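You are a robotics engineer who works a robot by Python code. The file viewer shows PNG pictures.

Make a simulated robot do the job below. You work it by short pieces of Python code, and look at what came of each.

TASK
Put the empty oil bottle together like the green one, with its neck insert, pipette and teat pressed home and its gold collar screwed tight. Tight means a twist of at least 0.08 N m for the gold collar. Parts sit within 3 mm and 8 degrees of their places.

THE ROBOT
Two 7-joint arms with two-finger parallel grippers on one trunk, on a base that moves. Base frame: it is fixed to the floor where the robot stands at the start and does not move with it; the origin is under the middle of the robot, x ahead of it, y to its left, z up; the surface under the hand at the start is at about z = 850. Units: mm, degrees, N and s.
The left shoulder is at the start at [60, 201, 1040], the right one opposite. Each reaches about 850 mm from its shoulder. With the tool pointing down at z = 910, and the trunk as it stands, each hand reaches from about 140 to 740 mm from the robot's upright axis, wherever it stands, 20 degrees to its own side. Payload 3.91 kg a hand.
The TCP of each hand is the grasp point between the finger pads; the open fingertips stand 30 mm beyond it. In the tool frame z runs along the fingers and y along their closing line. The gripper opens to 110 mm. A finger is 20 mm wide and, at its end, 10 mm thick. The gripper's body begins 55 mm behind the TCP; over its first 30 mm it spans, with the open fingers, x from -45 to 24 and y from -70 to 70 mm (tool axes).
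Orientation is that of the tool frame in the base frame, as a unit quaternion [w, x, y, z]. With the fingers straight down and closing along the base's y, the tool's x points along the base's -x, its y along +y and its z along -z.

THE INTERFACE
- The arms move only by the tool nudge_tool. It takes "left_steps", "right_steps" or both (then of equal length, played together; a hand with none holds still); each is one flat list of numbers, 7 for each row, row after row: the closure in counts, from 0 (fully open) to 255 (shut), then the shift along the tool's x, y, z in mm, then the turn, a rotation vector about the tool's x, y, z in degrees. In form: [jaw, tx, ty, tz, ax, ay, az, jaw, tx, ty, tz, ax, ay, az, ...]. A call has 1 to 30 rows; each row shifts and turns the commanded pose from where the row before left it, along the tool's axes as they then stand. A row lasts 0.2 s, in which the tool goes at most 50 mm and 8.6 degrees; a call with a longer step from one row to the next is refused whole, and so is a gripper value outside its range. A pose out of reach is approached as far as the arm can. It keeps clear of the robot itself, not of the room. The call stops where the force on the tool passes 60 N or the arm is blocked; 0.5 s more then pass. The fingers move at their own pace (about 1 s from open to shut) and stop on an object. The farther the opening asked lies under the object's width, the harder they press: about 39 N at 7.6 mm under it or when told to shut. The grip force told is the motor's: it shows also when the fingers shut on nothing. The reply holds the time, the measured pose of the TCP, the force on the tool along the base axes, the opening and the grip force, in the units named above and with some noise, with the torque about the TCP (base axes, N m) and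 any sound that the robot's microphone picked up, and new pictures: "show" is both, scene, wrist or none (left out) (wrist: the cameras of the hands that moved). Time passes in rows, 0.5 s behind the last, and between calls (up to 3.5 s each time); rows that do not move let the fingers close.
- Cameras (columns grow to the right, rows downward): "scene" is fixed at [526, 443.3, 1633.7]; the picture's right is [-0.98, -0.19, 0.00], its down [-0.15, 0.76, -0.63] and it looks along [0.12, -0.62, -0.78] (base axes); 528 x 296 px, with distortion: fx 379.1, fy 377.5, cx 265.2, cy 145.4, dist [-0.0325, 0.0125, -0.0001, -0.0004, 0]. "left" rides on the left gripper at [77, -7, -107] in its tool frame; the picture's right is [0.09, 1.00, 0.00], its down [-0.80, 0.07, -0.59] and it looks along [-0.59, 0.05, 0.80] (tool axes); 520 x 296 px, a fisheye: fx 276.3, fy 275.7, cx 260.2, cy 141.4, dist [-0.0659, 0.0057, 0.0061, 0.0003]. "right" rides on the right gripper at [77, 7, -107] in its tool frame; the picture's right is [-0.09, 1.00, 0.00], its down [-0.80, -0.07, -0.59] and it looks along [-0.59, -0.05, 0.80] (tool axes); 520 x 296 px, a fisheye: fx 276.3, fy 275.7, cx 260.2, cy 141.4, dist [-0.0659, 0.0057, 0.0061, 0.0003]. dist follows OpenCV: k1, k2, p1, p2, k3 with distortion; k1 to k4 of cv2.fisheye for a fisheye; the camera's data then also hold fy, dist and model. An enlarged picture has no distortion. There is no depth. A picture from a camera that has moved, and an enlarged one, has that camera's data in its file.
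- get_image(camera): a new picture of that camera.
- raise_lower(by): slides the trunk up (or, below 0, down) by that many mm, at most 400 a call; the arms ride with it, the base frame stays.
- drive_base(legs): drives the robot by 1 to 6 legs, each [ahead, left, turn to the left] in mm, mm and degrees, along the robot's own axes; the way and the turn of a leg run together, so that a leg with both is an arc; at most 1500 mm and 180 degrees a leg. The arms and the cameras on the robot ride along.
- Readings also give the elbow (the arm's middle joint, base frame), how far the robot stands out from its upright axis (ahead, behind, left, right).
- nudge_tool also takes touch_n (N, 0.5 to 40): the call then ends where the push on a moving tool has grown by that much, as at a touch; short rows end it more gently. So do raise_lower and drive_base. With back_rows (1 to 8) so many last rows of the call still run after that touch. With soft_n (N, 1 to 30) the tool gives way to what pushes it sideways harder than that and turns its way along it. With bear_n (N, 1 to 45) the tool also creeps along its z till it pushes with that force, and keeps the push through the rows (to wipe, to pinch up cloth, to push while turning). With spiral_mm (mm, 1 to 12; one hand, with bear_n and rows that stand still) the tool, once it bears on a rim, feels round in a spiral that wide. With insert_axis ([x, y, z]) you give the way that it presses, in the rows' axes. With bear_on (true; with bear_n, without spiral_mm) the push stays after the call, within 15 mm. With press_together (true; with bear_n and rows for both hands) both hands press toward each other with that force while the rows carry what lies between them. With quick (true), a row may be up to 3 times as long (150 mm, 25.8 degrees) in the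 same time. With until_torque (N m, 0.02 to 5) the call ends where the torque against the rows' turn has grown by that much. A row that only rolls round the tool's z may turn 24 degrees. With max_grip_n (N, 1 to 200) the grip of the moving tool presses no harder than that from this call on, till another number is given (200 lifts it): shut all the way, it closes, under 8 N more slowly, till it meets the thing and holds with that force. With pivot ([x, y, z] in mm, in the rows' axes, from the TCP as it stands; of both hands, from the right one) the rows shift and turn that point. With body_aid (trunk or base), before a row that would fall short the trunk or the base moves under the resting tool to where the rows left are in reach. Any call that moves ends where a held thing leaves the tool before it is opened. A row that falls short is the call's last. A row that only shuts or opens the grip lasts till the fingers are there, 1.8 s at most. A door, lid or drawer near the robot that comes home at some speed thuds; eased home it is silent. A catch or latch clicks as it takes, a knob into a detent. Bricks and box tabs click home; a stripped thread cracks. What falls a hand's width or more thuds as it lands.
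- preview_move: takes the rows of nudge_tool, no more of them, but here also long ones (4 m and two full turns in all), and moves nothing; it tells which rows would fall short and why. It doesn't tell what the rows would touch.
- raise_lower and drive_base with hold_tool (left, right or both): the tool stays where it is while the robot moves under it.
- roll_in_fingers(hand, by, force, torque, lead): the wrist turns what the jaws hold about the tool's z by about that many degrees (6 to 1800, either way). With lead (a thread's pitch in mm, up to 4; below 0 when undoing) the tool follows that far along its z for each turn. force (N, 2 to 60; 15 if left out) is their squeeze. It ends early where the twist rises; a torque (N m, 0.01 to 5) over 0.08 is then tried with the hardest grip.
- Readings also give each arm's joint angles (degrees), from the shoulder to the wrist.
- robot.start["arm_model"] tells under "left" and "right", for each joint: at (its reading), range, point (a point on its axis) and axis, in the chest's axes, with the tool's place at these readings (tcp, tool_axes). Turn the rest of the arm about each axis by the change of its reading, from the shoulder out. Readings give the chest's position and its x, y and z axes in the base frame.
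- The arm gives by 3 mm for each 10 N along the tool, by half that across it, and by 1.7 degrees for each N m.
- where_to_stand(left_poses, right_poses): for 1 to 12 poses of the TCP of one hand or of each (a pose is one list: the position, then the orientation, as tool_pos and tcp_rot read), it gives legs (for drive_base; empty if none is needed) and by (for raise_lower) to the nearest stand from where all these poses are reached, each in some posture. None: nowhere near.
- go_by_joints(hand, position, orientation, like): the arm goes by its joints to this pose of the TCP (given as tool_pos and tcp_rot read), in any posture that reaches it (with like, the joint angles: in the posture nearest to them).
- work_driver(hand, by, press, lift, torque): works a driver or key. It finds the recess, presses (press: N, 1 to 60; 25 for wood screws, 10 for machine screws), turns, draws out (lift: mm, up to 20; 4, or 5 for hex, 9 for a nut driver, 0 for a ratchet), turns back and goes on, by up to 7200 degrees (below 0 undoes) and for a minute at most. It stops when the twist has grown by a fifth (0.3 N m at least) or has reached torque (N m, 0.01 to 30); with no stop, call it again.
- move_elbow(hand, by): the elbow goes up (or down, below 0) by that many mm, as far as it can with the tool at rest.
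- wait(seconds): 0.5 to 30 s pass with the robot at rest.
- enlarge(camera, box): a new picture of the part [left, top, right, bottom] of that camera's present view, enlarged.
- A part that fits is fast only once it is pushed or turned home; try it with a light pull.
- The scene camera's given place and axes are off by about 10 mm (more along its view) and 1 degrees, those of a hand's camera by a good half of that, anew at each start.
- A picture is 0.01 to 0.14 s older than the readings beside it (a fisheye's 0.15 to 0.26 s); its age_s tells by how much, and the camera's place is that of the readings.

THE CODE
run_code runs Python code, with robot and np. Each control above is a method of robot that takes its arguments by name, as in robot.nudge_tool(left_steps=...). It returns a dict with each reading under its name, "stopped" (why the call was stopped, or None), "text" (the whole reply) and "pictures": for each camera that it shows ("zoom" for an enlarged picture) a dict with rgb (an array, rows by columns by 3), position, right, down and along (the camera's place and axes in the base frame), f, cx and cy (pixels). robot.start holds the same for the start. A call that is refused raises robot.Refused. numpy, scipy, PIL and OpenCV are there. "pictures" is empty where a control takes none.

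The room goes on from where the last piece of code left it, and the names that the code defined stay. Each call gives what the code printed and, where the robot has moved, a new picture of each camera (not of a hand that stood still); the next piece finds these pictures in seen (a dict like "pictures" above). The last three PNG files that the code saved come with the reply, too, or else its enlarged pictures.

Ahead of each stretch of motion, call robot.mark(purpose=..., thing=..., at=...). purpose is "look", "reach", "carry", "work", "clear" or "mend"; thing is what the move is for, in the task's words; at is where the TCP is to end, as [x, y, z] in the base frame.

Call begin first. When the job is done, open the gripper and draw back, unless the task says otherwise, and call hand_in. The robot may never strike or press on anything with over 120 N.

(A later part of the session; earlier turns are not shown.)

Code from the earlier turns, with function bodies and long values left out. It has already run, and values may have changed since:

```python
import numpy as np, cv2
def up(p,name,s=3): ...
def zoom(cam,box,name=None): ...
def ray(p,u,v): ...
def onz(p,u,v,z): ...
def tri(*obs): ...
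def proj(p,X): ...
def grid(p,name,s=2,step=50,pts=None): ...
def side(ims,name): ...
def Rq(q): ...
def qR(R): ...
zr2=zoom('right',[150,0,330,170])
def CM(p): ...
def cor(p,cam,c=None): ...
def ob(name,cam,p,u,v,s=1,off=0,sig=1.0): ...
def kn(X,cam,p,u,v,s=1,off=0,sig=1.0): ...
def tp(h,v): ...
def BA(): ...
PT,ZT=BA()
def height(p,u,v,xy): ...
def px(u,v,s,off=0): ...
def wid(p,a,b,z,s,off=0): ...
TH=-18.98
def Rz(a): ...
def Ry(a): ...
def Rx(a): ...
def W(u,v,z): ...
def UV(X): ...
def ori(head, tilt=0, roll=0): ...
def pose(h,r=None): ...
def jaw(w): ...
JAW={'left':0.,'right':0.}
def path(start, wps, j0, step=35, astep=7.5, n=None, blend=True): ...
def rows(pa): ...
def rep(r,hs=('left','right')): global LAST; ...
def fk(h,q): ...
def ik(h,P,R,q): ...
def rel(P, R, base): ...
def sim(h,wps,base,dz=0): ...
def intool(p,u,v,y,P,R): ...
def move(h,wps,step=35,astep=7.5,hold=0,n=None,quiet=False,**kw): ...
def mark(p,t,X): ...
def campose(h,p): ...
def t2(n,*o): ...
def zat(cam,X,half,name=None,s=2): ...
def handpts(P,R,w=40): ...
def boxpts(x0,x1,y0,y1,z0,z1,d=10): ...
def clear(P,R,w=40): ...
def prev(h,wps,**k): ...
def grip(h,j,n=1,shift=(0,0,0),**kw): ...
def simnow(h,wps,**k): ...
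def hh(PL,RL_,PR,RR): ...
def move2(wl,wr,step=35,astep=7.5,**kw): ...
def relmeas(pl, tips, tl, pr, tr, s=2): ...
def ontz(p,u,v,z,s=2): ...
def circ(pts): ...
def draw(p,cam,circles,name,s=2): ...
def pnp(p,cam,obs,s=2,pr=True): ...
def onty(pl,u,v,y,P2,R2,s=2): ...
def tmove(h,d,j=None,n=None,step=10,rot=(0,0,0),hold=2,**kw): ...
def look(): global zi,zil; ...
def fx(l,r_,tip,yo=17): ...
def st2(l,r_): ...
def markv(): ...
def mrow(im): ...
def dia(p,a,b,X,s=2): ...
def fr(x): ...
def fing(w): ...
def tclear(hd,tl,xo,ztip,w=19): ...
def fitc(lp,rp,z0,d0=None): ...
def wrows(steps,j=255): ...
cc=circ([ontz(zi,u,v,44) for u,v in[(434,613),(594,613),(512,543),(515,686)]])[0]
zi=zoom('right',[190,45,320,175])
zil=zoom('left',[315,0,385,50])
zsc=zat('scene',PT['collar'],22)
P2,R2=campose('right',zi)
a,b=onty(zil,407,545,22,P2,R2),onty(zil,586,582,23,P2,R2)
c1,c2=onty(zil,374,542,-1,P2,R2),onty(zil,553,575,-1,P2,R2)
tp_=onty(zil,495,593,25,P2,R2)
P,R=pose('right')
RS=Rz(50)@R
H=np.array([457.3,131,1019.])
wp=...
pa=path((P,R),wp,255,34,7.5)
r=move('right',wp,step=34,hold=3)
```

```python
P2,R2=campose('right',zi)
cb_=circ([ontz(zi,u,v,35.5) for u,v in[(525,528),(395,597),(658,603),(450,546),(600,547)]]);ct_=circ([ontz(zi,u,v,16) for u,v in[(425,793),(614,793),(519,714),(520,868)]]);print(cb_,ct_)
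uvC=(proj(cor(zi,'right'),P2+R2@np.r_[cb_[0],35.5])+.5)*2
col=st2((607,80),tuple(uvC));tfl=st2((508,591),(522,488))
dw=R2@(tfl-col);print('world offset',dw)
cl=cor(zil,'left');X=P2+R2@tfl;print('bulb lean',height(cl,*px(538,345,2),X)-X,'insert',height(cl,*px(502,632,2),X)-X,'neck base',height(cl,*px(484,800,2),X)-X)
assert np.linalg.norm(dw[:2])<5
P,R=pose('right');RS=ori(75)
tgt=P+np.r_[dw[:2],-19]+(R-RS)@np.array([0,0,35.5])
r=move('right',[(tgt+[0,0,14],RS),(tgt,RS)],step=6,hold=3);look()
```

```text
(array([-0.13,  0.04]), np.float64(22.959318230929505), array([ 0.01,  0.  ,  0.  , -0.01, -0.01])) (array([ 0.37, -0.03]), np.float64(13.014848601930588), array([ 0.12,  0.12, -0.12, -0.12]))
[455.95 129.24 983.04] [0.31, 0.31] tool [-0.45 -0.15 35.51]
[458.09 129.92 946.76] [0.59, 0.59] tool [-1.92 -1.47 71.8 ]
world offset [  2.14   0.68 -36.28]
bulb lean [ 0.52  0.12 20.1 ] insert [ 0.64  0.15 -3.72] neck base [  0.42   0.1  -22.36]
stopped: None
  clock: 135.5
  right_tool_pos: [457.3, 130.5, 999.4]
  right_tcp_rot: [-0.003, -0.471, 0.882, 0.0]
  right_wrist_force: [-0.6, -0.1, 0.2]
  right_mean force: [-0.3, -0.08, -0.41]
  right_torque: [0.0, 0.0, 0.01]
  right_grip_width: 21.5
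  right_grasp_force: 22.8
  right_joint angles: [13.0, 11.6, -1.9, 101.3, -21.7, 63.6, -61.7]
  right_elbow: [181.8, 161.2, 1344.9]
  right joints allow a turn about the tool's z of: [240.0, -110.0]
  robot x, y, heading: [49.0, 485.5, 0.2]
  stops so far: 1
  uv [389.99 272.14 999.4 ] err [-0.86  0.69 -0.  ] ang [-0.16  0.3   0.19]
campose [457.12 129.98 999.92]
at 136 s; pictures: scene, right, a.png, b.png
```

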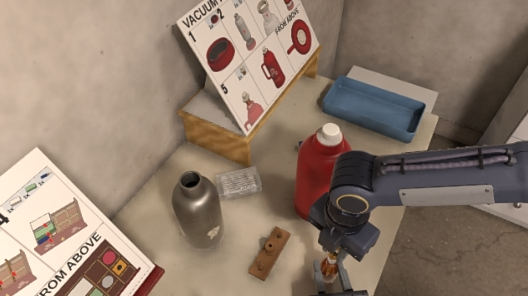

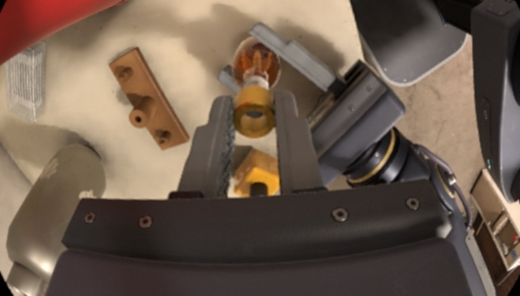

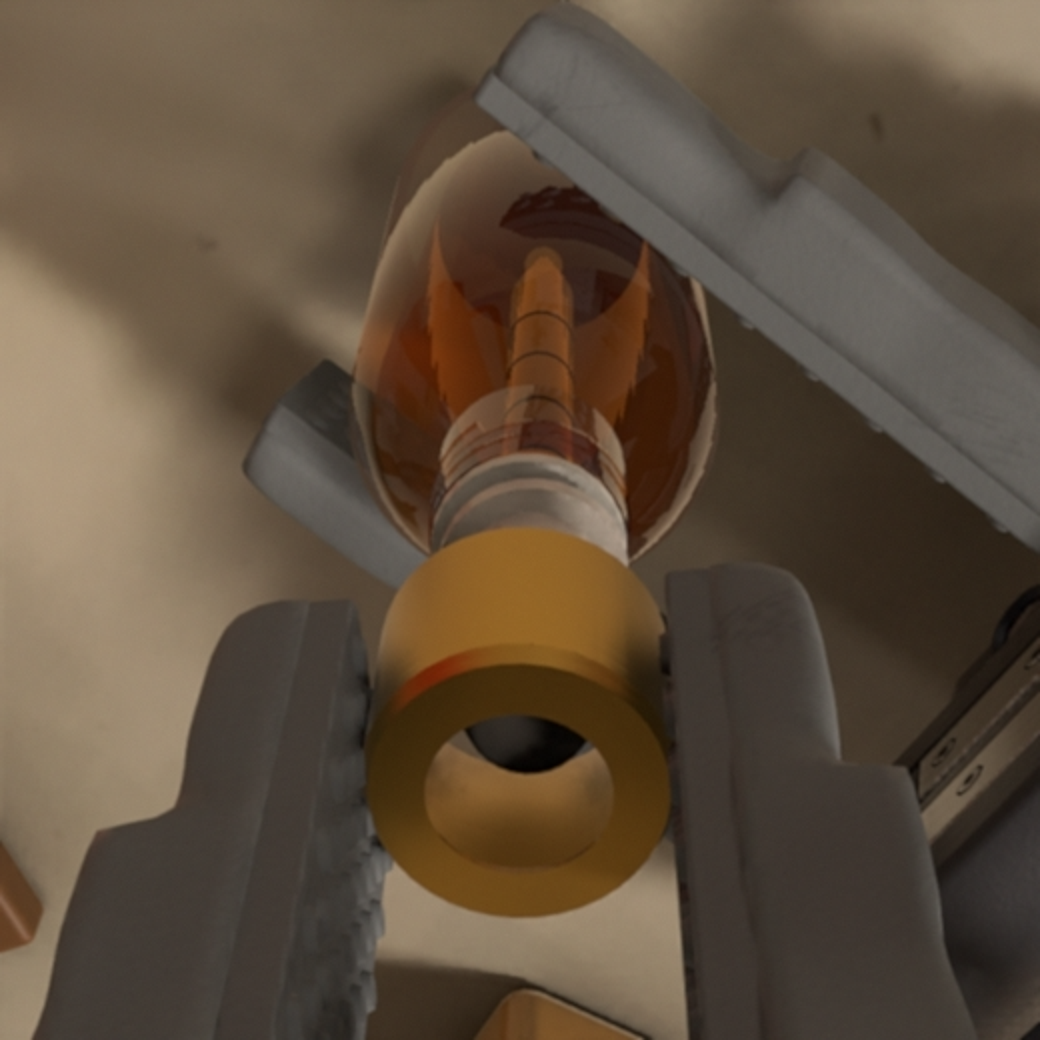

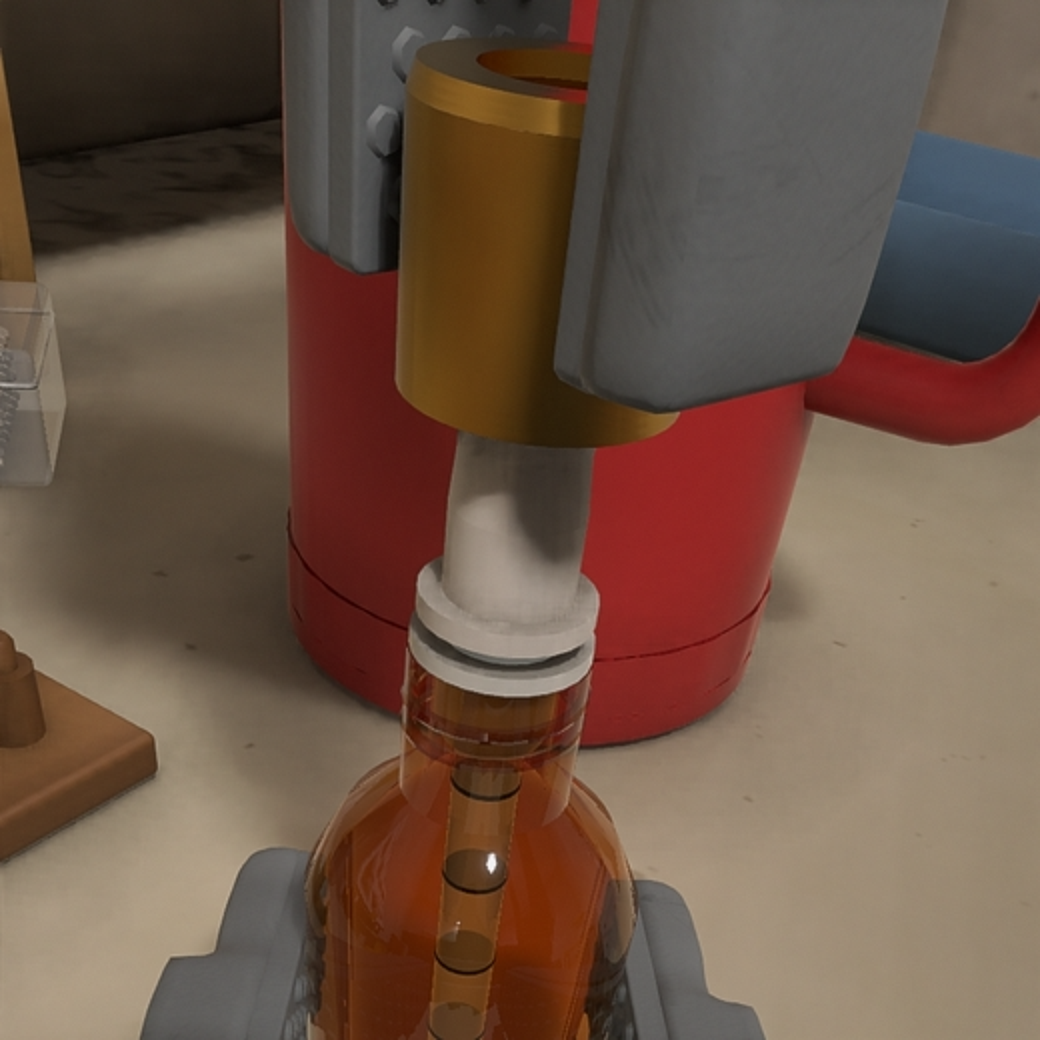

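```python
P2,R2=campose('right',zi);uvC=(proj(cor(zi,'right'),P2+R2@np.r_[cb_[0],35.5])+.5)*2
col=st2((542,391),tuple(uvC))
nb=circ([ontz(zi,u,v,75) for u,v in[(535,386),(444,445),(622,440),(475,404),(595,406)]]);print(nb)
uvN=(proj(cor(zi,'right'),P2+R2@np.r_[nb[0],75])+.5)*2;nk=st2((484,797),tuple(uvN))
dw=R2@(nk-col);print(dw)
assert np.linalg.norm(dw[:2])<3
r=robot.nudge_tool(right_steps=wrows([(dw[0]*.8,dw[1]*.8,-2)]+[(0,0,-2.5)]*5+[(0,0,0)]*2),touch_n=4);rep(r,('right',))
BOXL=[195,0,345,90];look()
```

```text
[457.59 130.47 963.78] [0.27, 0.27] tool [-0.74 -0.17 36.14]
(array([-2.04,  0.05]), np.float64(18.134757156050483), array([-0.04, -0.01, -0.01,  0.03,  0.03]))
[458.07 131.45 925.74] [0.26, 0.26] tool [-1.91 -0.07 74.18]
[  0.48   0.99 -38.04]
stopped: None
  clock: 137.3
  right_tool_pos: [460.2, 132.2, 985.0]
  right_tcp_rot: [-0.003, -0.471, 0.882, 0.0]
  right_wrist_force: [-0.6, 0.3, -0.1]
  right_mean force: [0.35, 0.12, 0.38]
  right_torque: [-0.03, 0.03, 0.0]
  right_grip_width: 21.5
  right_grasp_force: 22.4
  right_joint angles: [13.2, 13.0, -2.1, 102.2, -22.0, 61.3, -61.2]
  right_elbow: [187.8, 159.3, 1343.9]
  right joints allow a turn about the tool's z of: [290.0, -110.0]
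  robot x, y, heading: [49.0, 485.5, 0.2]
  stops so far: 1
campose [459.19 132.57 984.57]
at 137 s; pictures: scene, right, a.png, b.png
```

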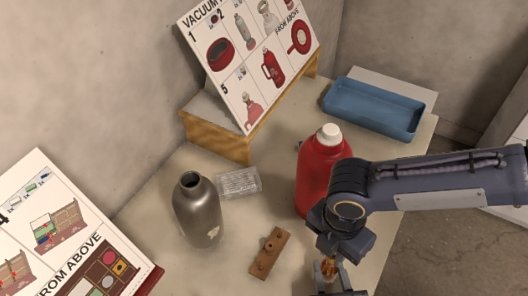

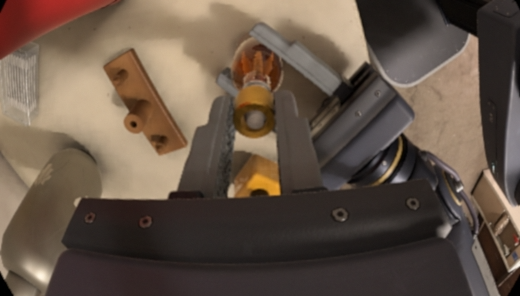

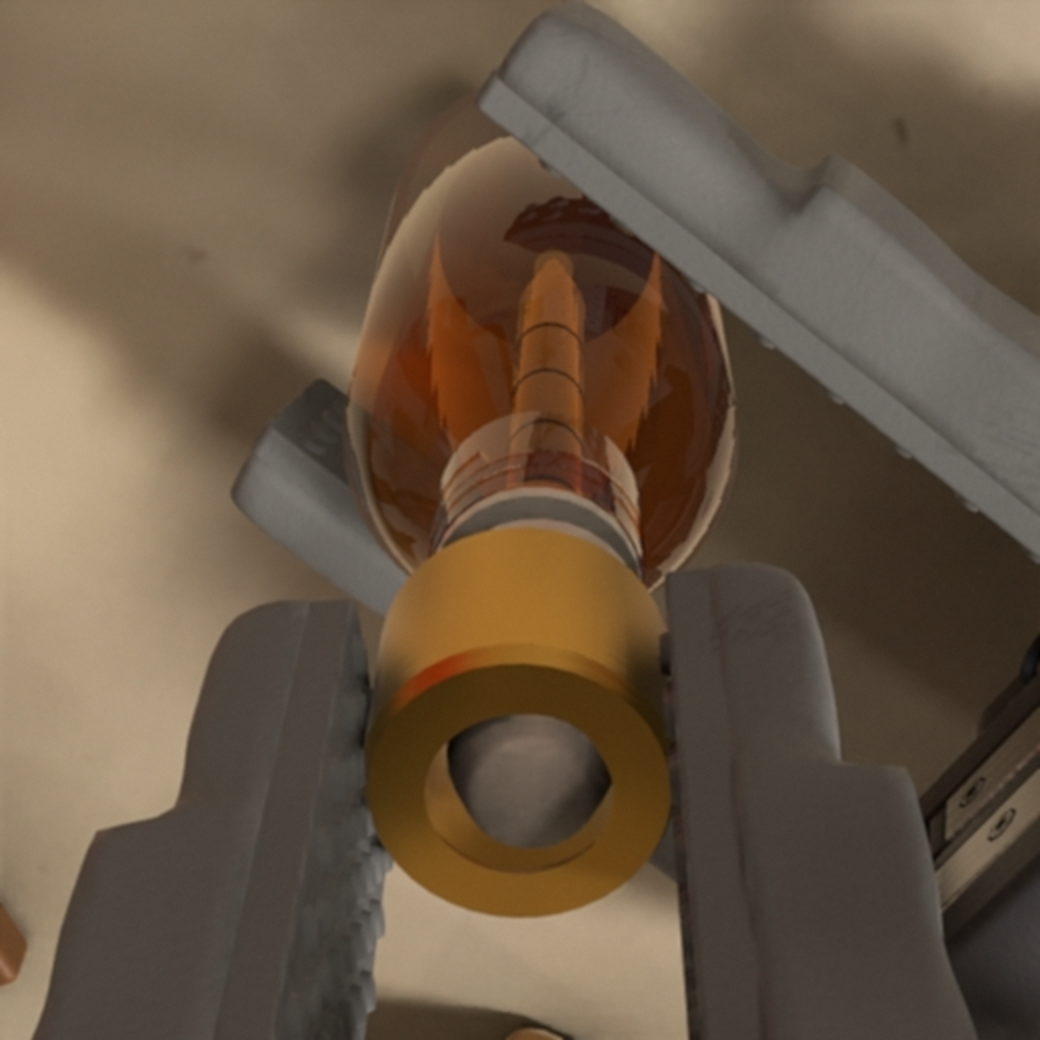

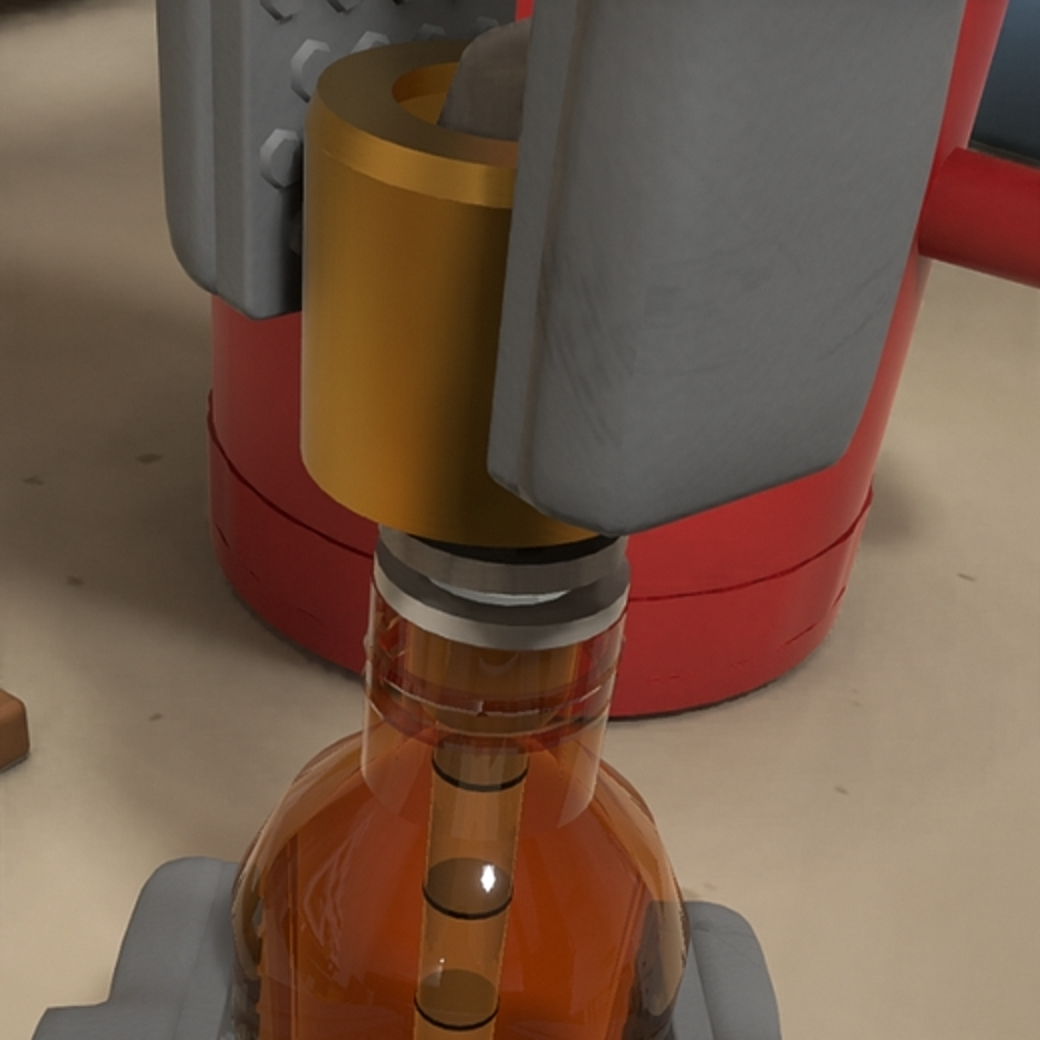

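```python
r=robot.nudge_tool(right_steps=wrows([(-0.95,-0.45,-0.6)]*2+[(0,0,0)]*2));rep(r,('right',));look()
```

```text
stopped: None
  clock: 138.2
  right_tool_pos: [458.6, 132.0, 984.8]
  right_tcp_rot: [-0.003, -0.471, 0.882, 0.0]
  right_wrist_force: [0.3, -0.3, 0.0]
  right_mean force: [0.3, 0.0, -0.28]
  right_torque: [0.0, 0.04, 0.01]
  right_grip_width: 21.5
  right_grasp_force: 22.9
  right_joint angles: [13.3, 12.9, -2.2, 102.6, -22.0, 61.0, -61.3]
  right_elbow: [185.5, 160.9, 1343.4]
  right joints allow a turn about the tool's z of: [290.0, -110.0]
  robot x, y, heading: [49.0, 485.5, 0.2]
  stops so far: 1
campose [457.78 130.23 984.15]
at 138 s; pictures: scene, a.png, b.png
```

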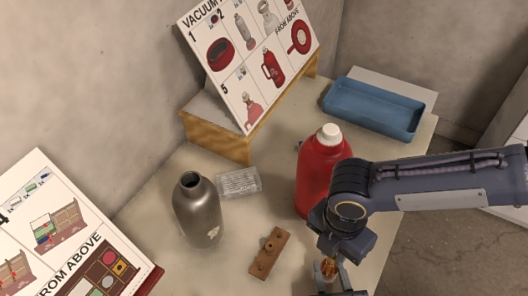

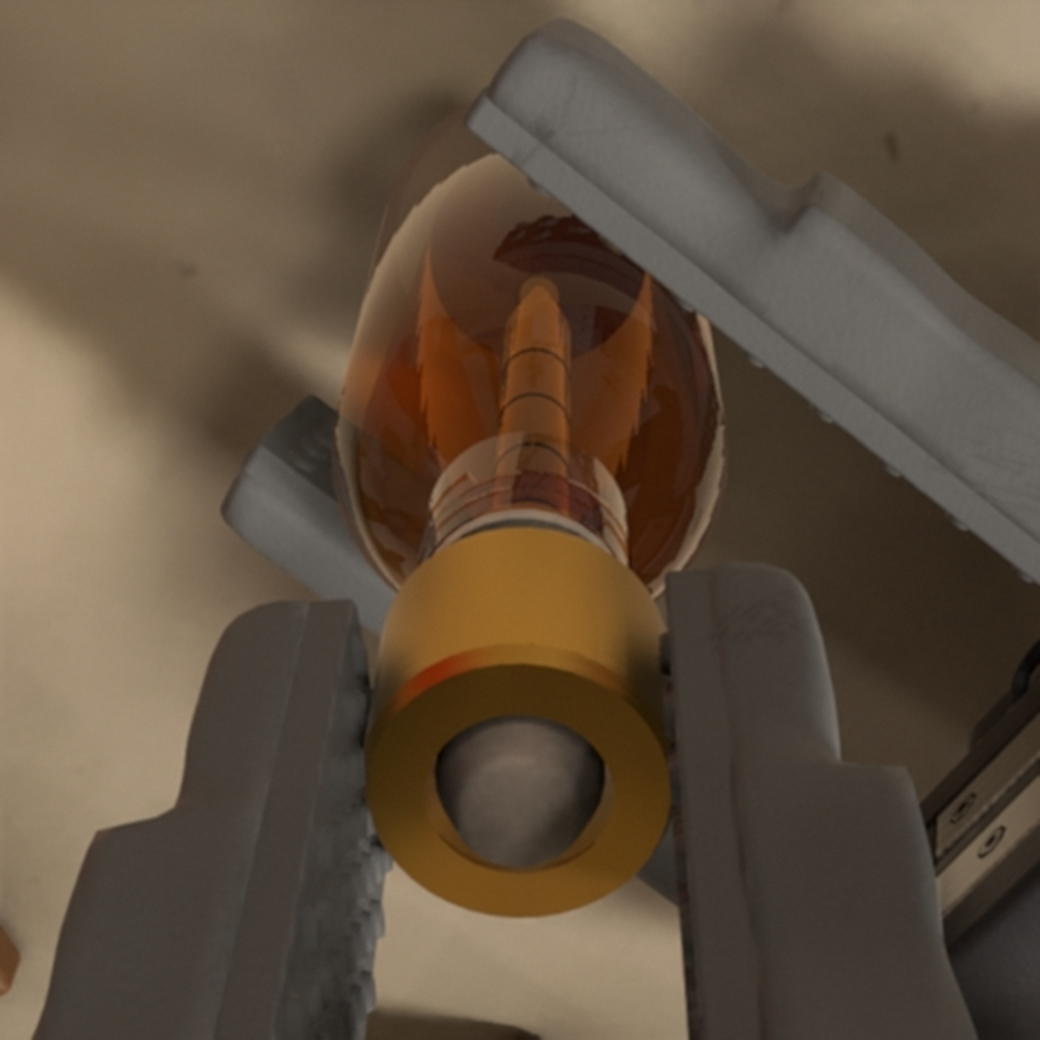

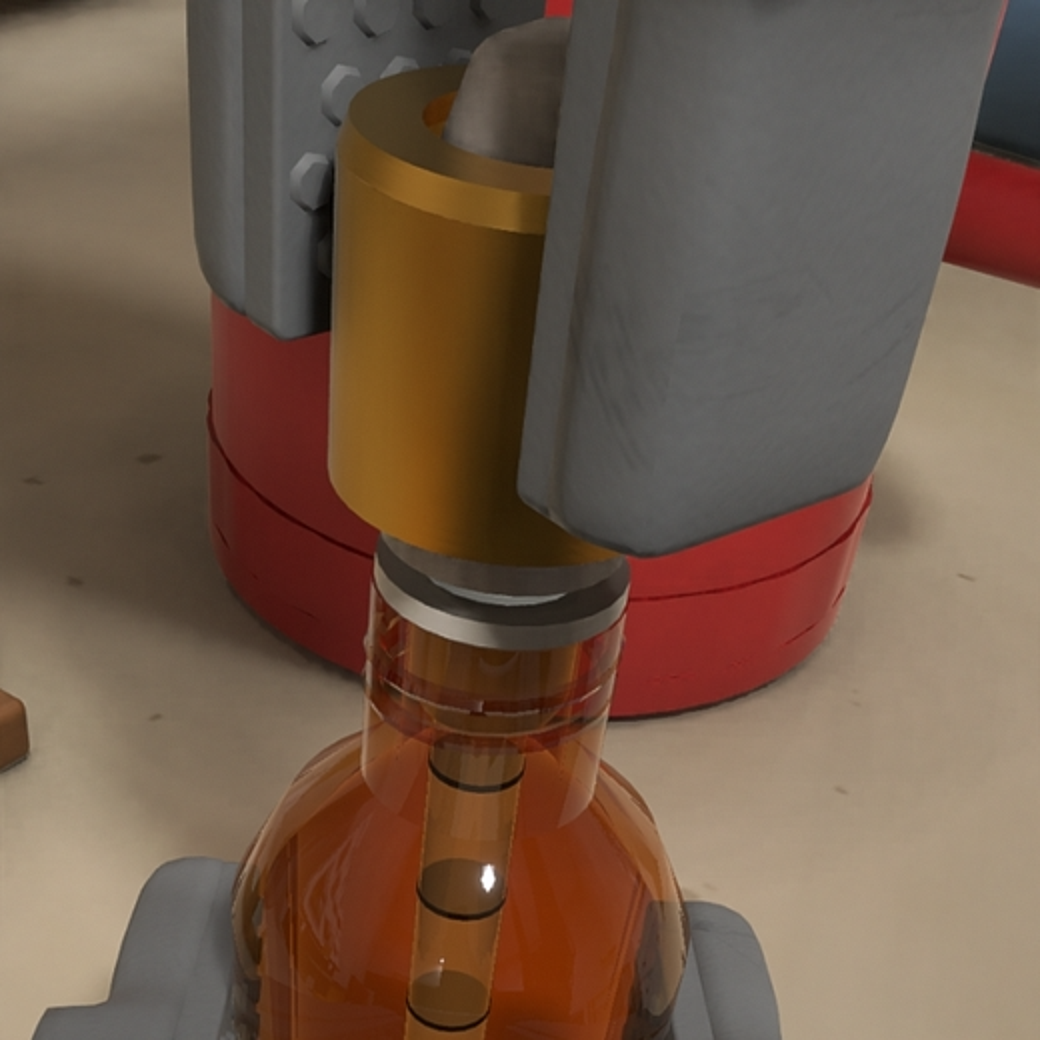

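```python
r=robot.nudge_tool(right_steps=wrows([(-0.3,-0.3,-1)]+[(0,0,-1.2)]*15),touch_n=4);rep(r)
r=robot.wait(seconds=0.5);rep(r,('right',));look()
```

```text
stopped: stopped in row 14 (right hand): the force on the tool changed by as much as was asked; the commanded pose now lies on the row's line, as far along as the tool got
  clock: 141.6
  left_tool_pos: [453.4, 140.9, 896.0]
  left_tcp_rot: [0.38, 0.62, -0.47, 0.5]
  left_wrist_force: [-0.4, -0.2, 0.9]
  left_torque: [-0.01, -0.03, -0.01]
  left_grip_width: 35.6
  left_grasp_force: 38.7
  left_joint angles: [-37.7, 76.5, 11.6, 88.0, 147.8, 39.4, -7.8]
  left_elbow: [371.8, 528.4, 1183.0]
  right_tool_pos: [457.7, 130.5, 971.9]
  right_tcp_rot: [-0.002, -0.472, 0.882, 0.0]
  right_wrist_force: [-0.3, 0.6, 1.0]
  right_torque: [0.04, -0.03, 0.02]
  right_grip_width: 21.5
  right_grasp_force: 22.5
  right_joint angles: [14.0, 13.9, -2.6, 103.8, -22.2, 58.5, -61.4]
  right_elbow: [192.1, 158.9, 1340.0]
  right joints allow a turn about the tool's z of: [290.0, -120.0]
  robot x, y, heading: [49.0, 485.5, 0.2]
  stops so far: 1
  stopped in row 14 (right hand): the force on the tool changed by as much as was asked; the commanded pose now lies on the row's line, as far along as the tool got
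stopped: None
  clock: 142.1
  right_tool_pos: [457.6, 130.5, 971.9]
  right_tcp_rot: [-0.003, -0.471, 0.882, 0.0]
  right_wrist_force: [0.5, 1.3, 0.2]
  right_mean force: [0.61, 0.25, 0.43]
  right_torque: [0.02, -0.03, 0.01]
  right_grip_width: 21.5
  right_grasp_force: 22.6
  right_joint angles: [14.0, 13.9, -2.6, 103.8, -22.3, 58.5, -61.4]
  right_elbow: [192.1, 158.9, 1340.0]
  robot x, y, heading: [49.0, 485.5, 0.2]
  stops so far: 1
campose [457.55 129.04 971.74]
at 142 s; pictures: scene, right, a.png, b.png
```

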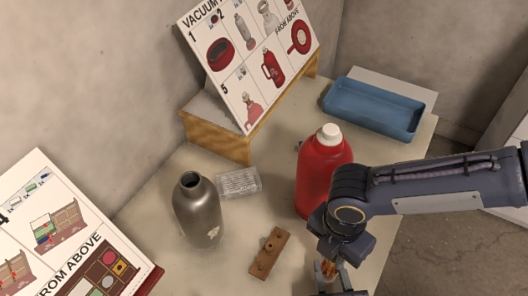

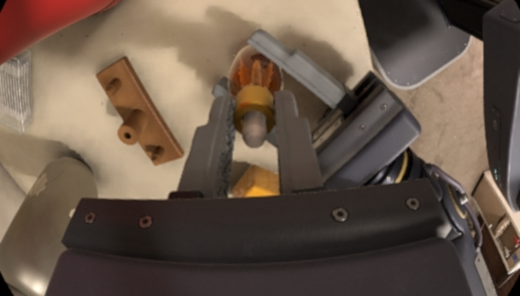

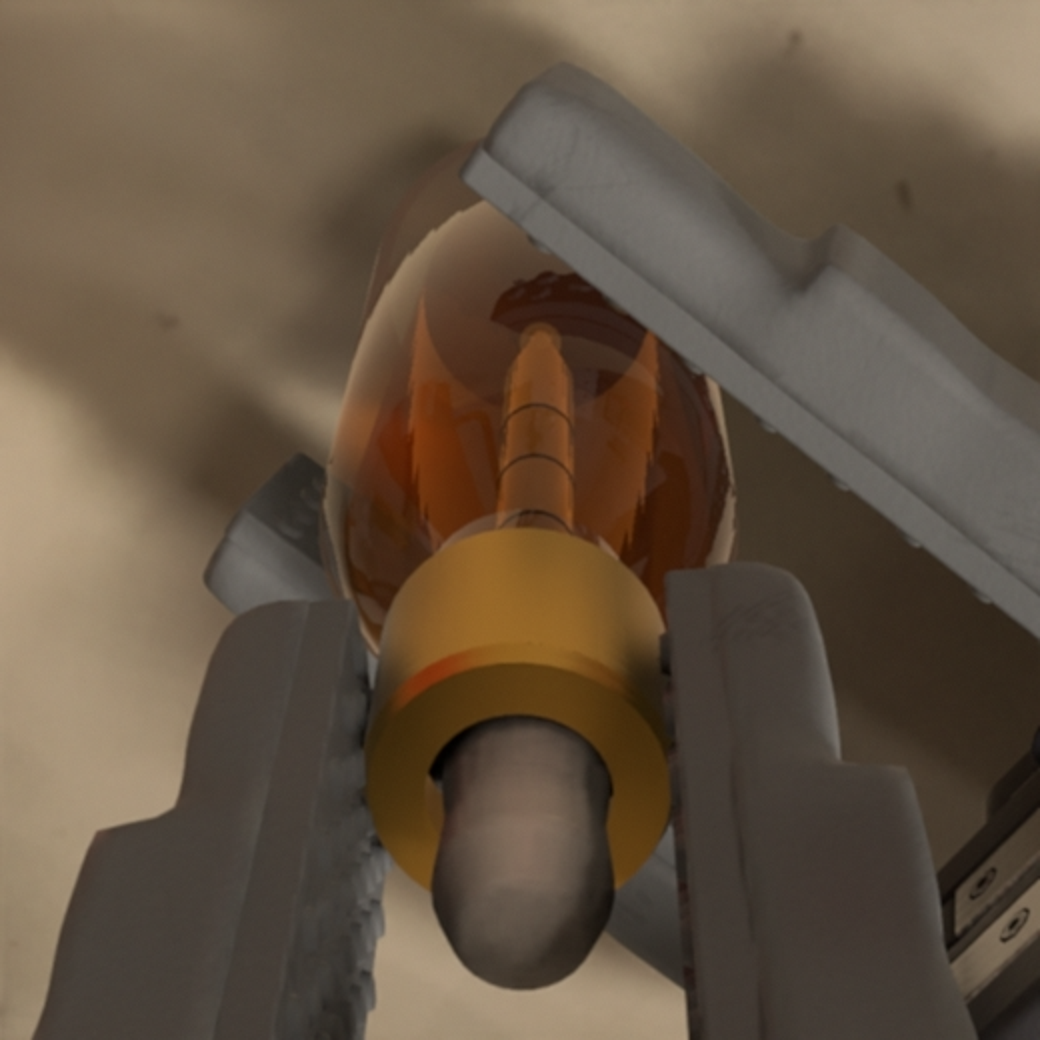

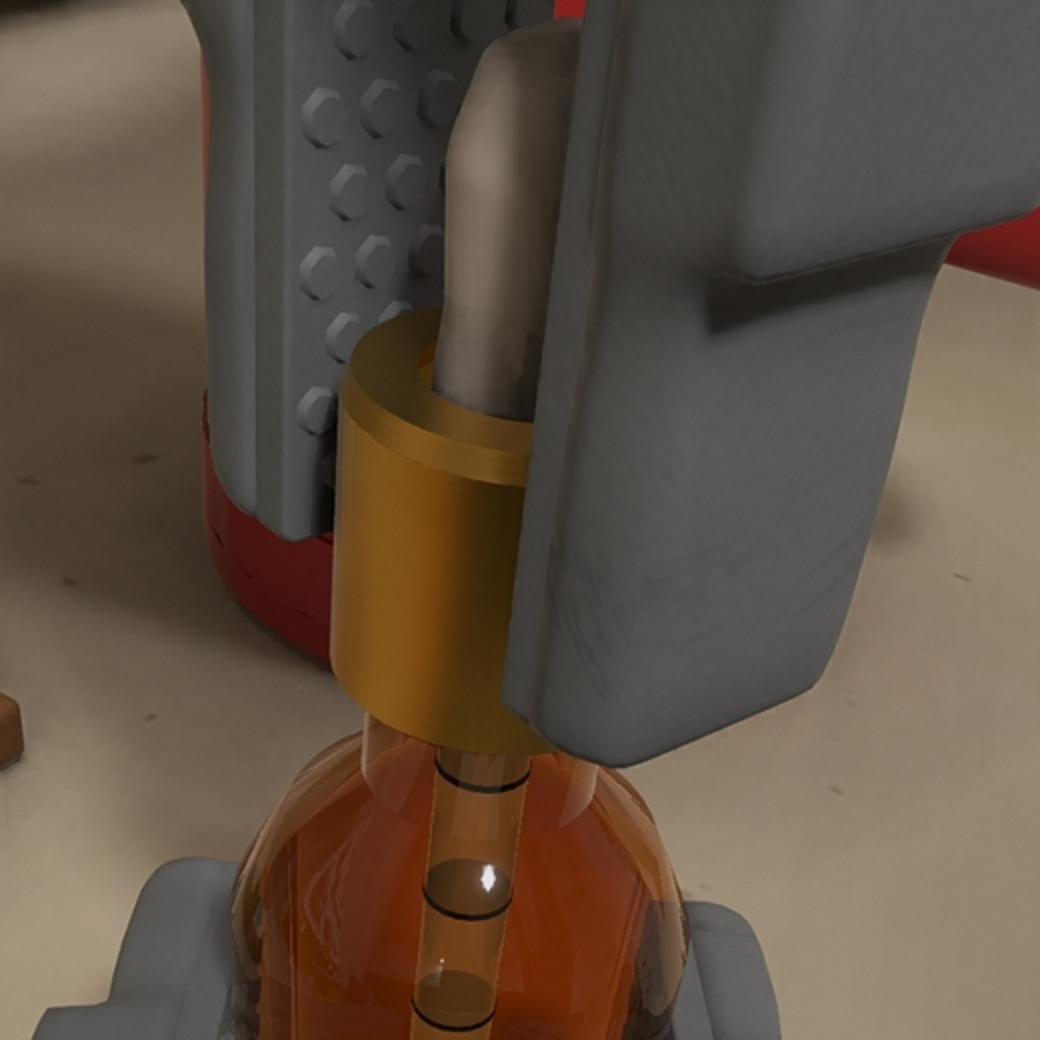

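```python
mark('work','gold collar',pose('right')[0]-[0,0,3])
print([hh(*pose('left'),pose('right')[0]-[0,0,4],ori(a)) for a in range(75,-200,-20)],[clear(pose('right')[0]-[0,0,4],ori(a))['flask'] for a in range(180,-200,-20)])
r=robot.nudge_tool(right_steps=[255,0,0,0,0,0,0]+[255,0,0,0,0,0,14]*15,bear_n=5,until_torque=0.1);rep(r)
look()
```

```text
[22, 18, 22, 19, 29, 50, 52, 52, 43, 23, 18, 22, 18, 27] [55, 47, 28, 29, 35, 59, 55, 54, 54, 54, 67, 75, 81, 76, 68, 54, 54, 54, 55]
stopped: None
  clock: 145.7
  left_tool_pos: [453.3, 140.9, 896.0]
  left_tcp_rot: [0.38, 0.621, -0.469, 0.501]
  left_wrist_force: [0.9, 0.5, -0.5]
  left_torque: [-0.06, -0.07, 0.0]
  left_grip_width: 35.6
  left_grasp_force: 39.1
  left_joint angles: [-37.7, 76.5, 11.7, 88.0, 147.7, 39.5, -7.7]
  left_elbow: [374.2, 527.4, 1182.9]
  right_tool_pos: [457.5, 129.9, 969.0]
  right_tcp_rot: [0.001, 0.974, 0.225, -0.003]
  right_wrist_force: [0.2, -0.1, 2.7]
  right_torque: [0.19, 0.0, -0.02]
  right_grip_width: 21.5
  right_grasp_force: 22.9
  right_joint angles: [-12.3, 16.5, -34.3, 103.9, -12.0, 56.0, 139.9]
  right_elbow: [207.6, 198.8, 1353.3]
  right joints allow a turn about the tool's z of: [80.0, -330.0]
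  robot x, y, heading: [49.0, 485.5, 0.2]
  stops so far: 1
campose [456.52 130.2  969.05]
at 146 s; pictures: scene, right, a.png, b.png
```

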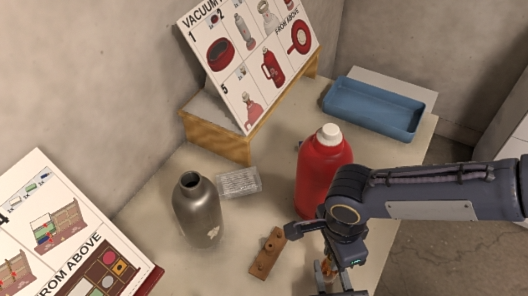

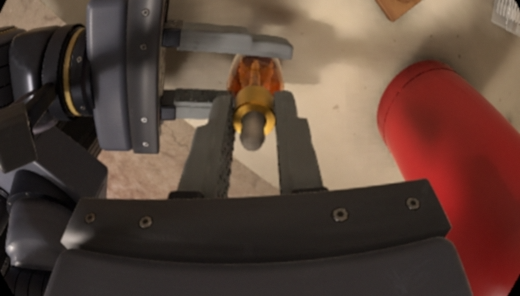

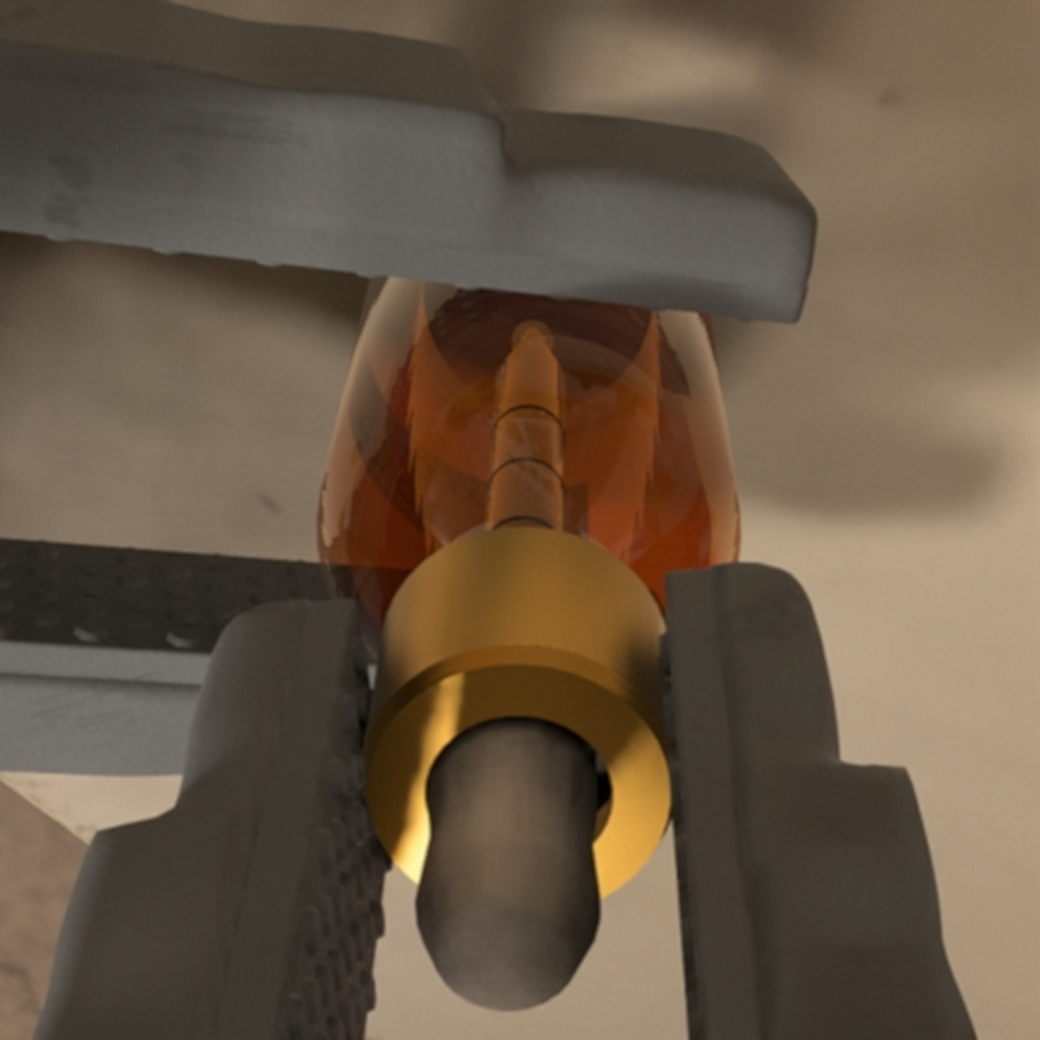

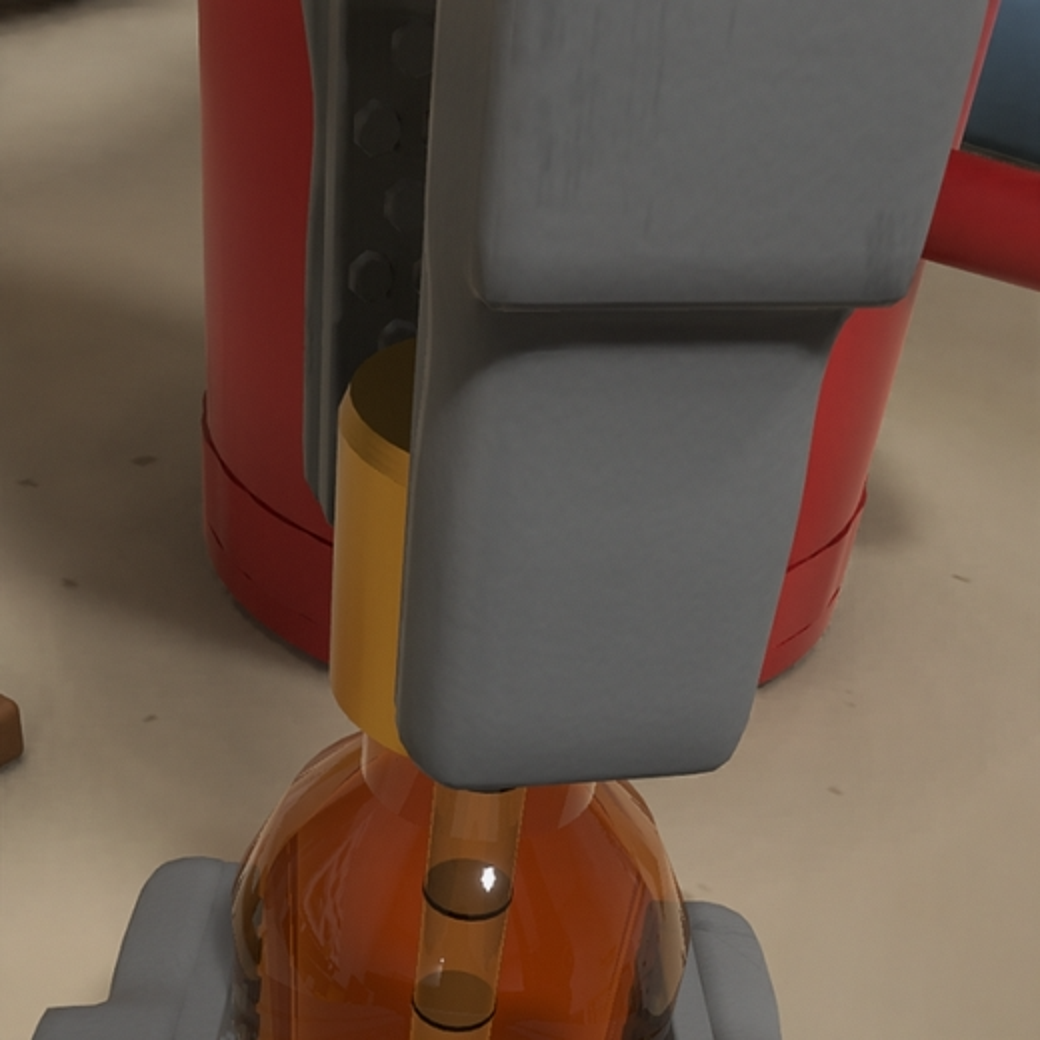

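```python
j=int(jaw(31))
r=robot.nudge_tool(right_steps=[255,0,0,-1.0,0,0,0, j,0,0,0,0,0,0]+[j,0,0,0,0,0,-21]*10+[j,0,0,0,0,0,0]*2);JAW['right']=j;rep(r)
look()
```

```text
stopped: None
  clock: 149.0
  left_tool_pos: [453.3, 140.9, 896.0]
  left_tcp_rot: [0.38, 0.62, -0.47, 0.5]
  left_wrist_force: [0.4, 0.7, 0.3]
  left_mean force: [0.26, 0.23, -0.02]
  left_torque: [-0.01, 0.02, -0.01]
  left_grip_width: 35.6
  left_grasp_force: 38.8
  left_joint angles: [-37.7, 76.5, 11.6, 88.0, 147.8, 39.3, -7.7]
  left_elbow: [373.1, 526.6, 1182.5]
  right_tool_pos: [457.6, 130.1, 969.3]
  right_tcp_rot: [-0.002, -0.469, 0.883, 0.0]
  right_wrist_force: [0.2, 0.1, 0.4]
  right_mean force: [0.11, -0.25, -0.06]
  right_torque: [0.01, 0.01, 0.04]
  right_grip_width: 31.4
  right_grasp_force: 0.0
  right_joint angles: [13.4, 14.0, -3.3, 104.0, -22.2, 58.2, -61.1]
  right_elbow: [191.7, 156.4, 1342.5]
  right joints allow a turn about the tool's z of: [290.0, -120.0]
  robot x, y, heading: [49.0, 485.5, 0.2]
  stops so far: 1
campose [457.21 129.65 969.88]
at 149 s; pictures: scene, right, a.png, b.png
```

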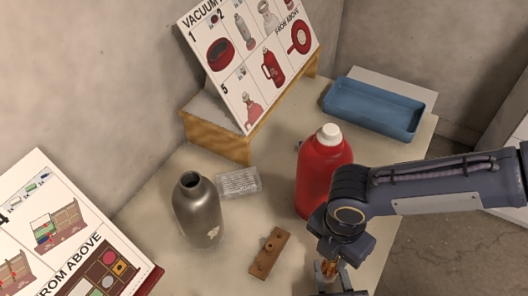

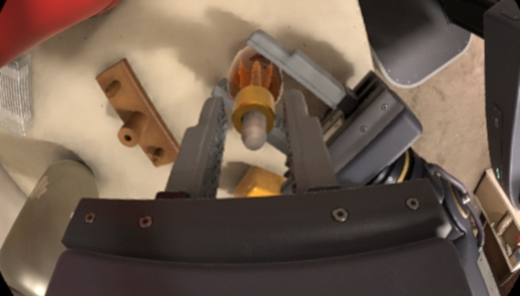

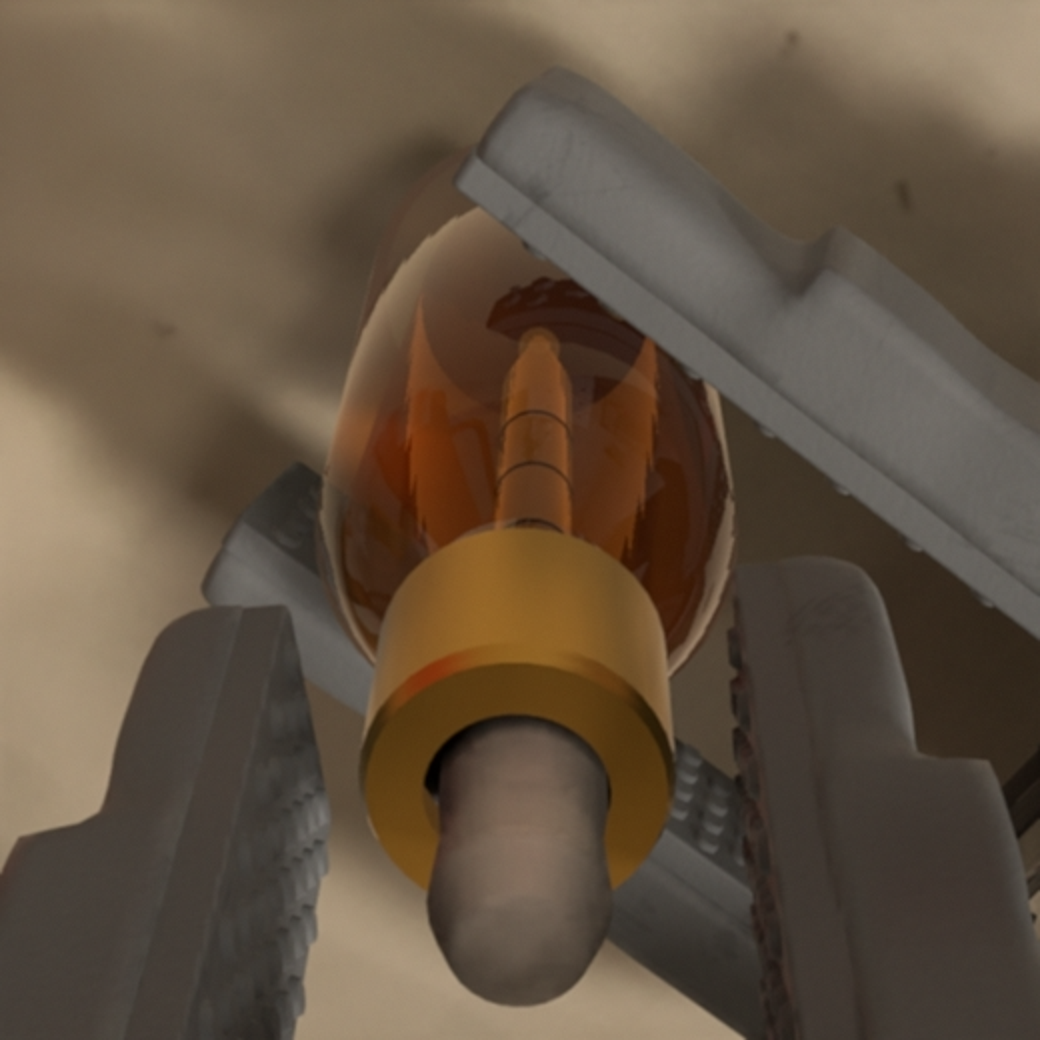

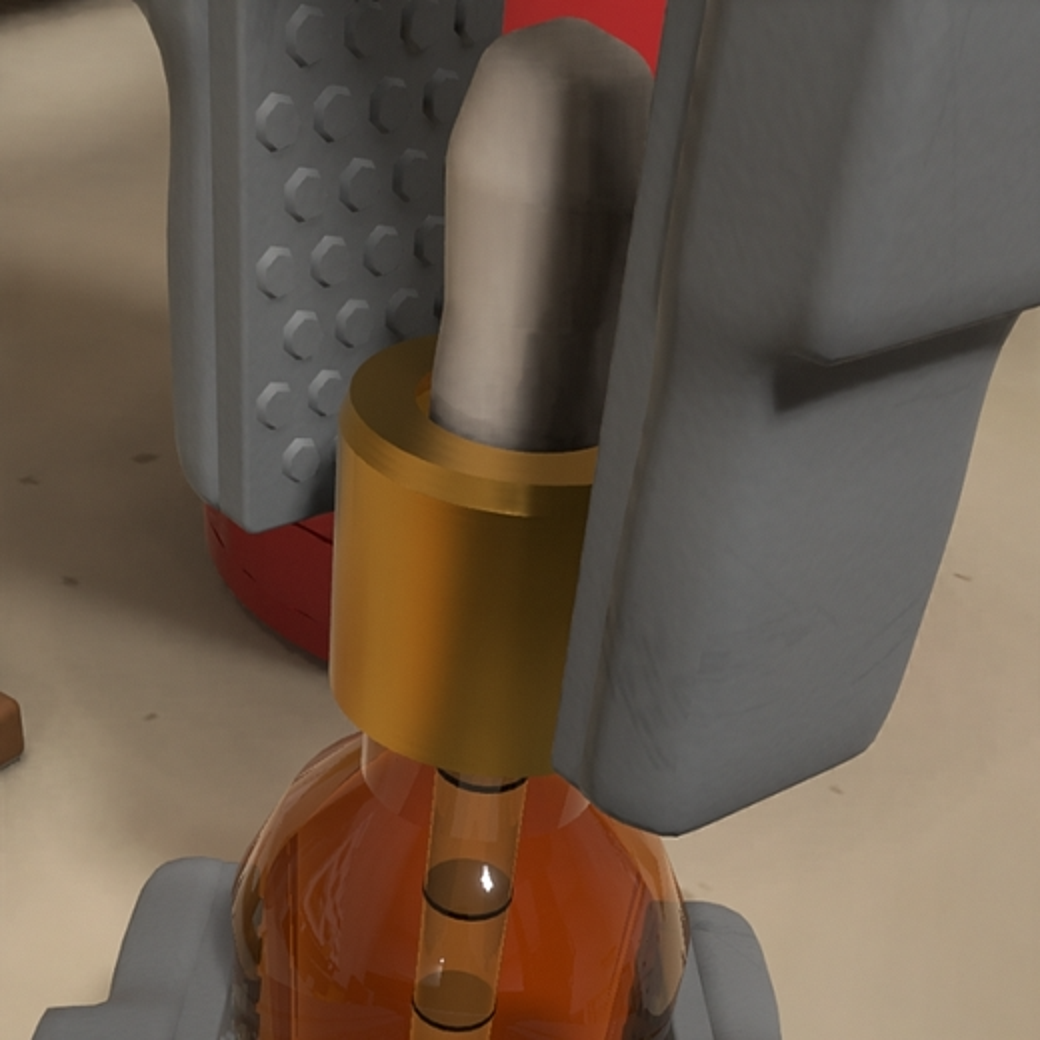

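```python
lab0=zoom('left',[235,135,295,195])['rgb']
r=robot.nudge_tool(right_steps=[255,0,0,0,0,0,0],max_grip_n=18);JAW['right']=255;rep(r,('right',))
r=robot.nudge_tool(right_steps=[255,0,0,0,0,0,10]*22,bear_n=4,until_torque=0.1);rep(r)
look();side([lab0,zoom('left',[235,135,295,195])['rgb']],'c.png')
def head(): R=pose('right')[1];return np.degrees(np.arctan2(-R[1,0],-R[0,0]))-TH
print(head())
```

```text
stopped: None
  clock: 150.2
  right_tool_pos: [457.3, 129.7, 969.3]
  right_tcp_rot: [-0.002, -0.468, 0.884, -0.001]
  right_wrist_force: [0.2, -0.9, -0.5]
  right_mean force: [0.05, 0.12, -0.16]
  right_torque: [0.02, -0.01, 0.02]
  right_grip_width: 21.6
  right_grasp_force: 14.9
  right_joint angles: [13.4, 13.9, -3.3, 104.2, -22.3, 57.9, -61.1]
  right_elbow: [192.7, 159.9, 1340.6]
  right joints allow a turn about the tool's z of: [290.0, -120.0]
  robot x, y, heading: [49.0, 485.5, 0.2]
  stops so far: 1
stopped: None
  clock: 155.1
  left_tool_pos: [453.2, 140.7, 896.0]
  left_tcp_rot: [0.379, 0.621, -0.47, 0.5]
  left_wrist_force: [-1.4, -0.8, -0.1]
  left_torque: [0.02, -0.01, -0.03]
  left_grip_width: 35.6
  left_grasp_force: 39.0
  left_joint angles: [-37.8, 76.5, 11.6, 87.9, 147.8, 39.2, -7.7]
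  left_elbow: [373.1, 526.6, 1182.5]
  right_tool_pos: [457.2, 130.0, 968.0]
  right_tcp_rot: [0.0, 0.99, 0.138, 0.0]
  right_wrist_force: [1.0, 1.1, 4.0]
  right_torque: [0.01, 0.02, 0.03]
  right_grip_width: 21.6
  right_grasp_force: 14.9
  right_joint angles: [-14.3, 17.0, -37.3, 104.1, -10.4, 55.3, 148.8]
  right_elbow: [211.0, 198.9, 1352.3]
  right joints allow a turn about the tool's z of: [70.0, -340.0]
  robot x, y, heading: [49.0, 485.5, 0.2]
  stops so far: 1
campose [456.3  129.76 967.78]
-145.1488992598224
at 155 s; pictures: scene, right, a.png, b.png, c.png
```

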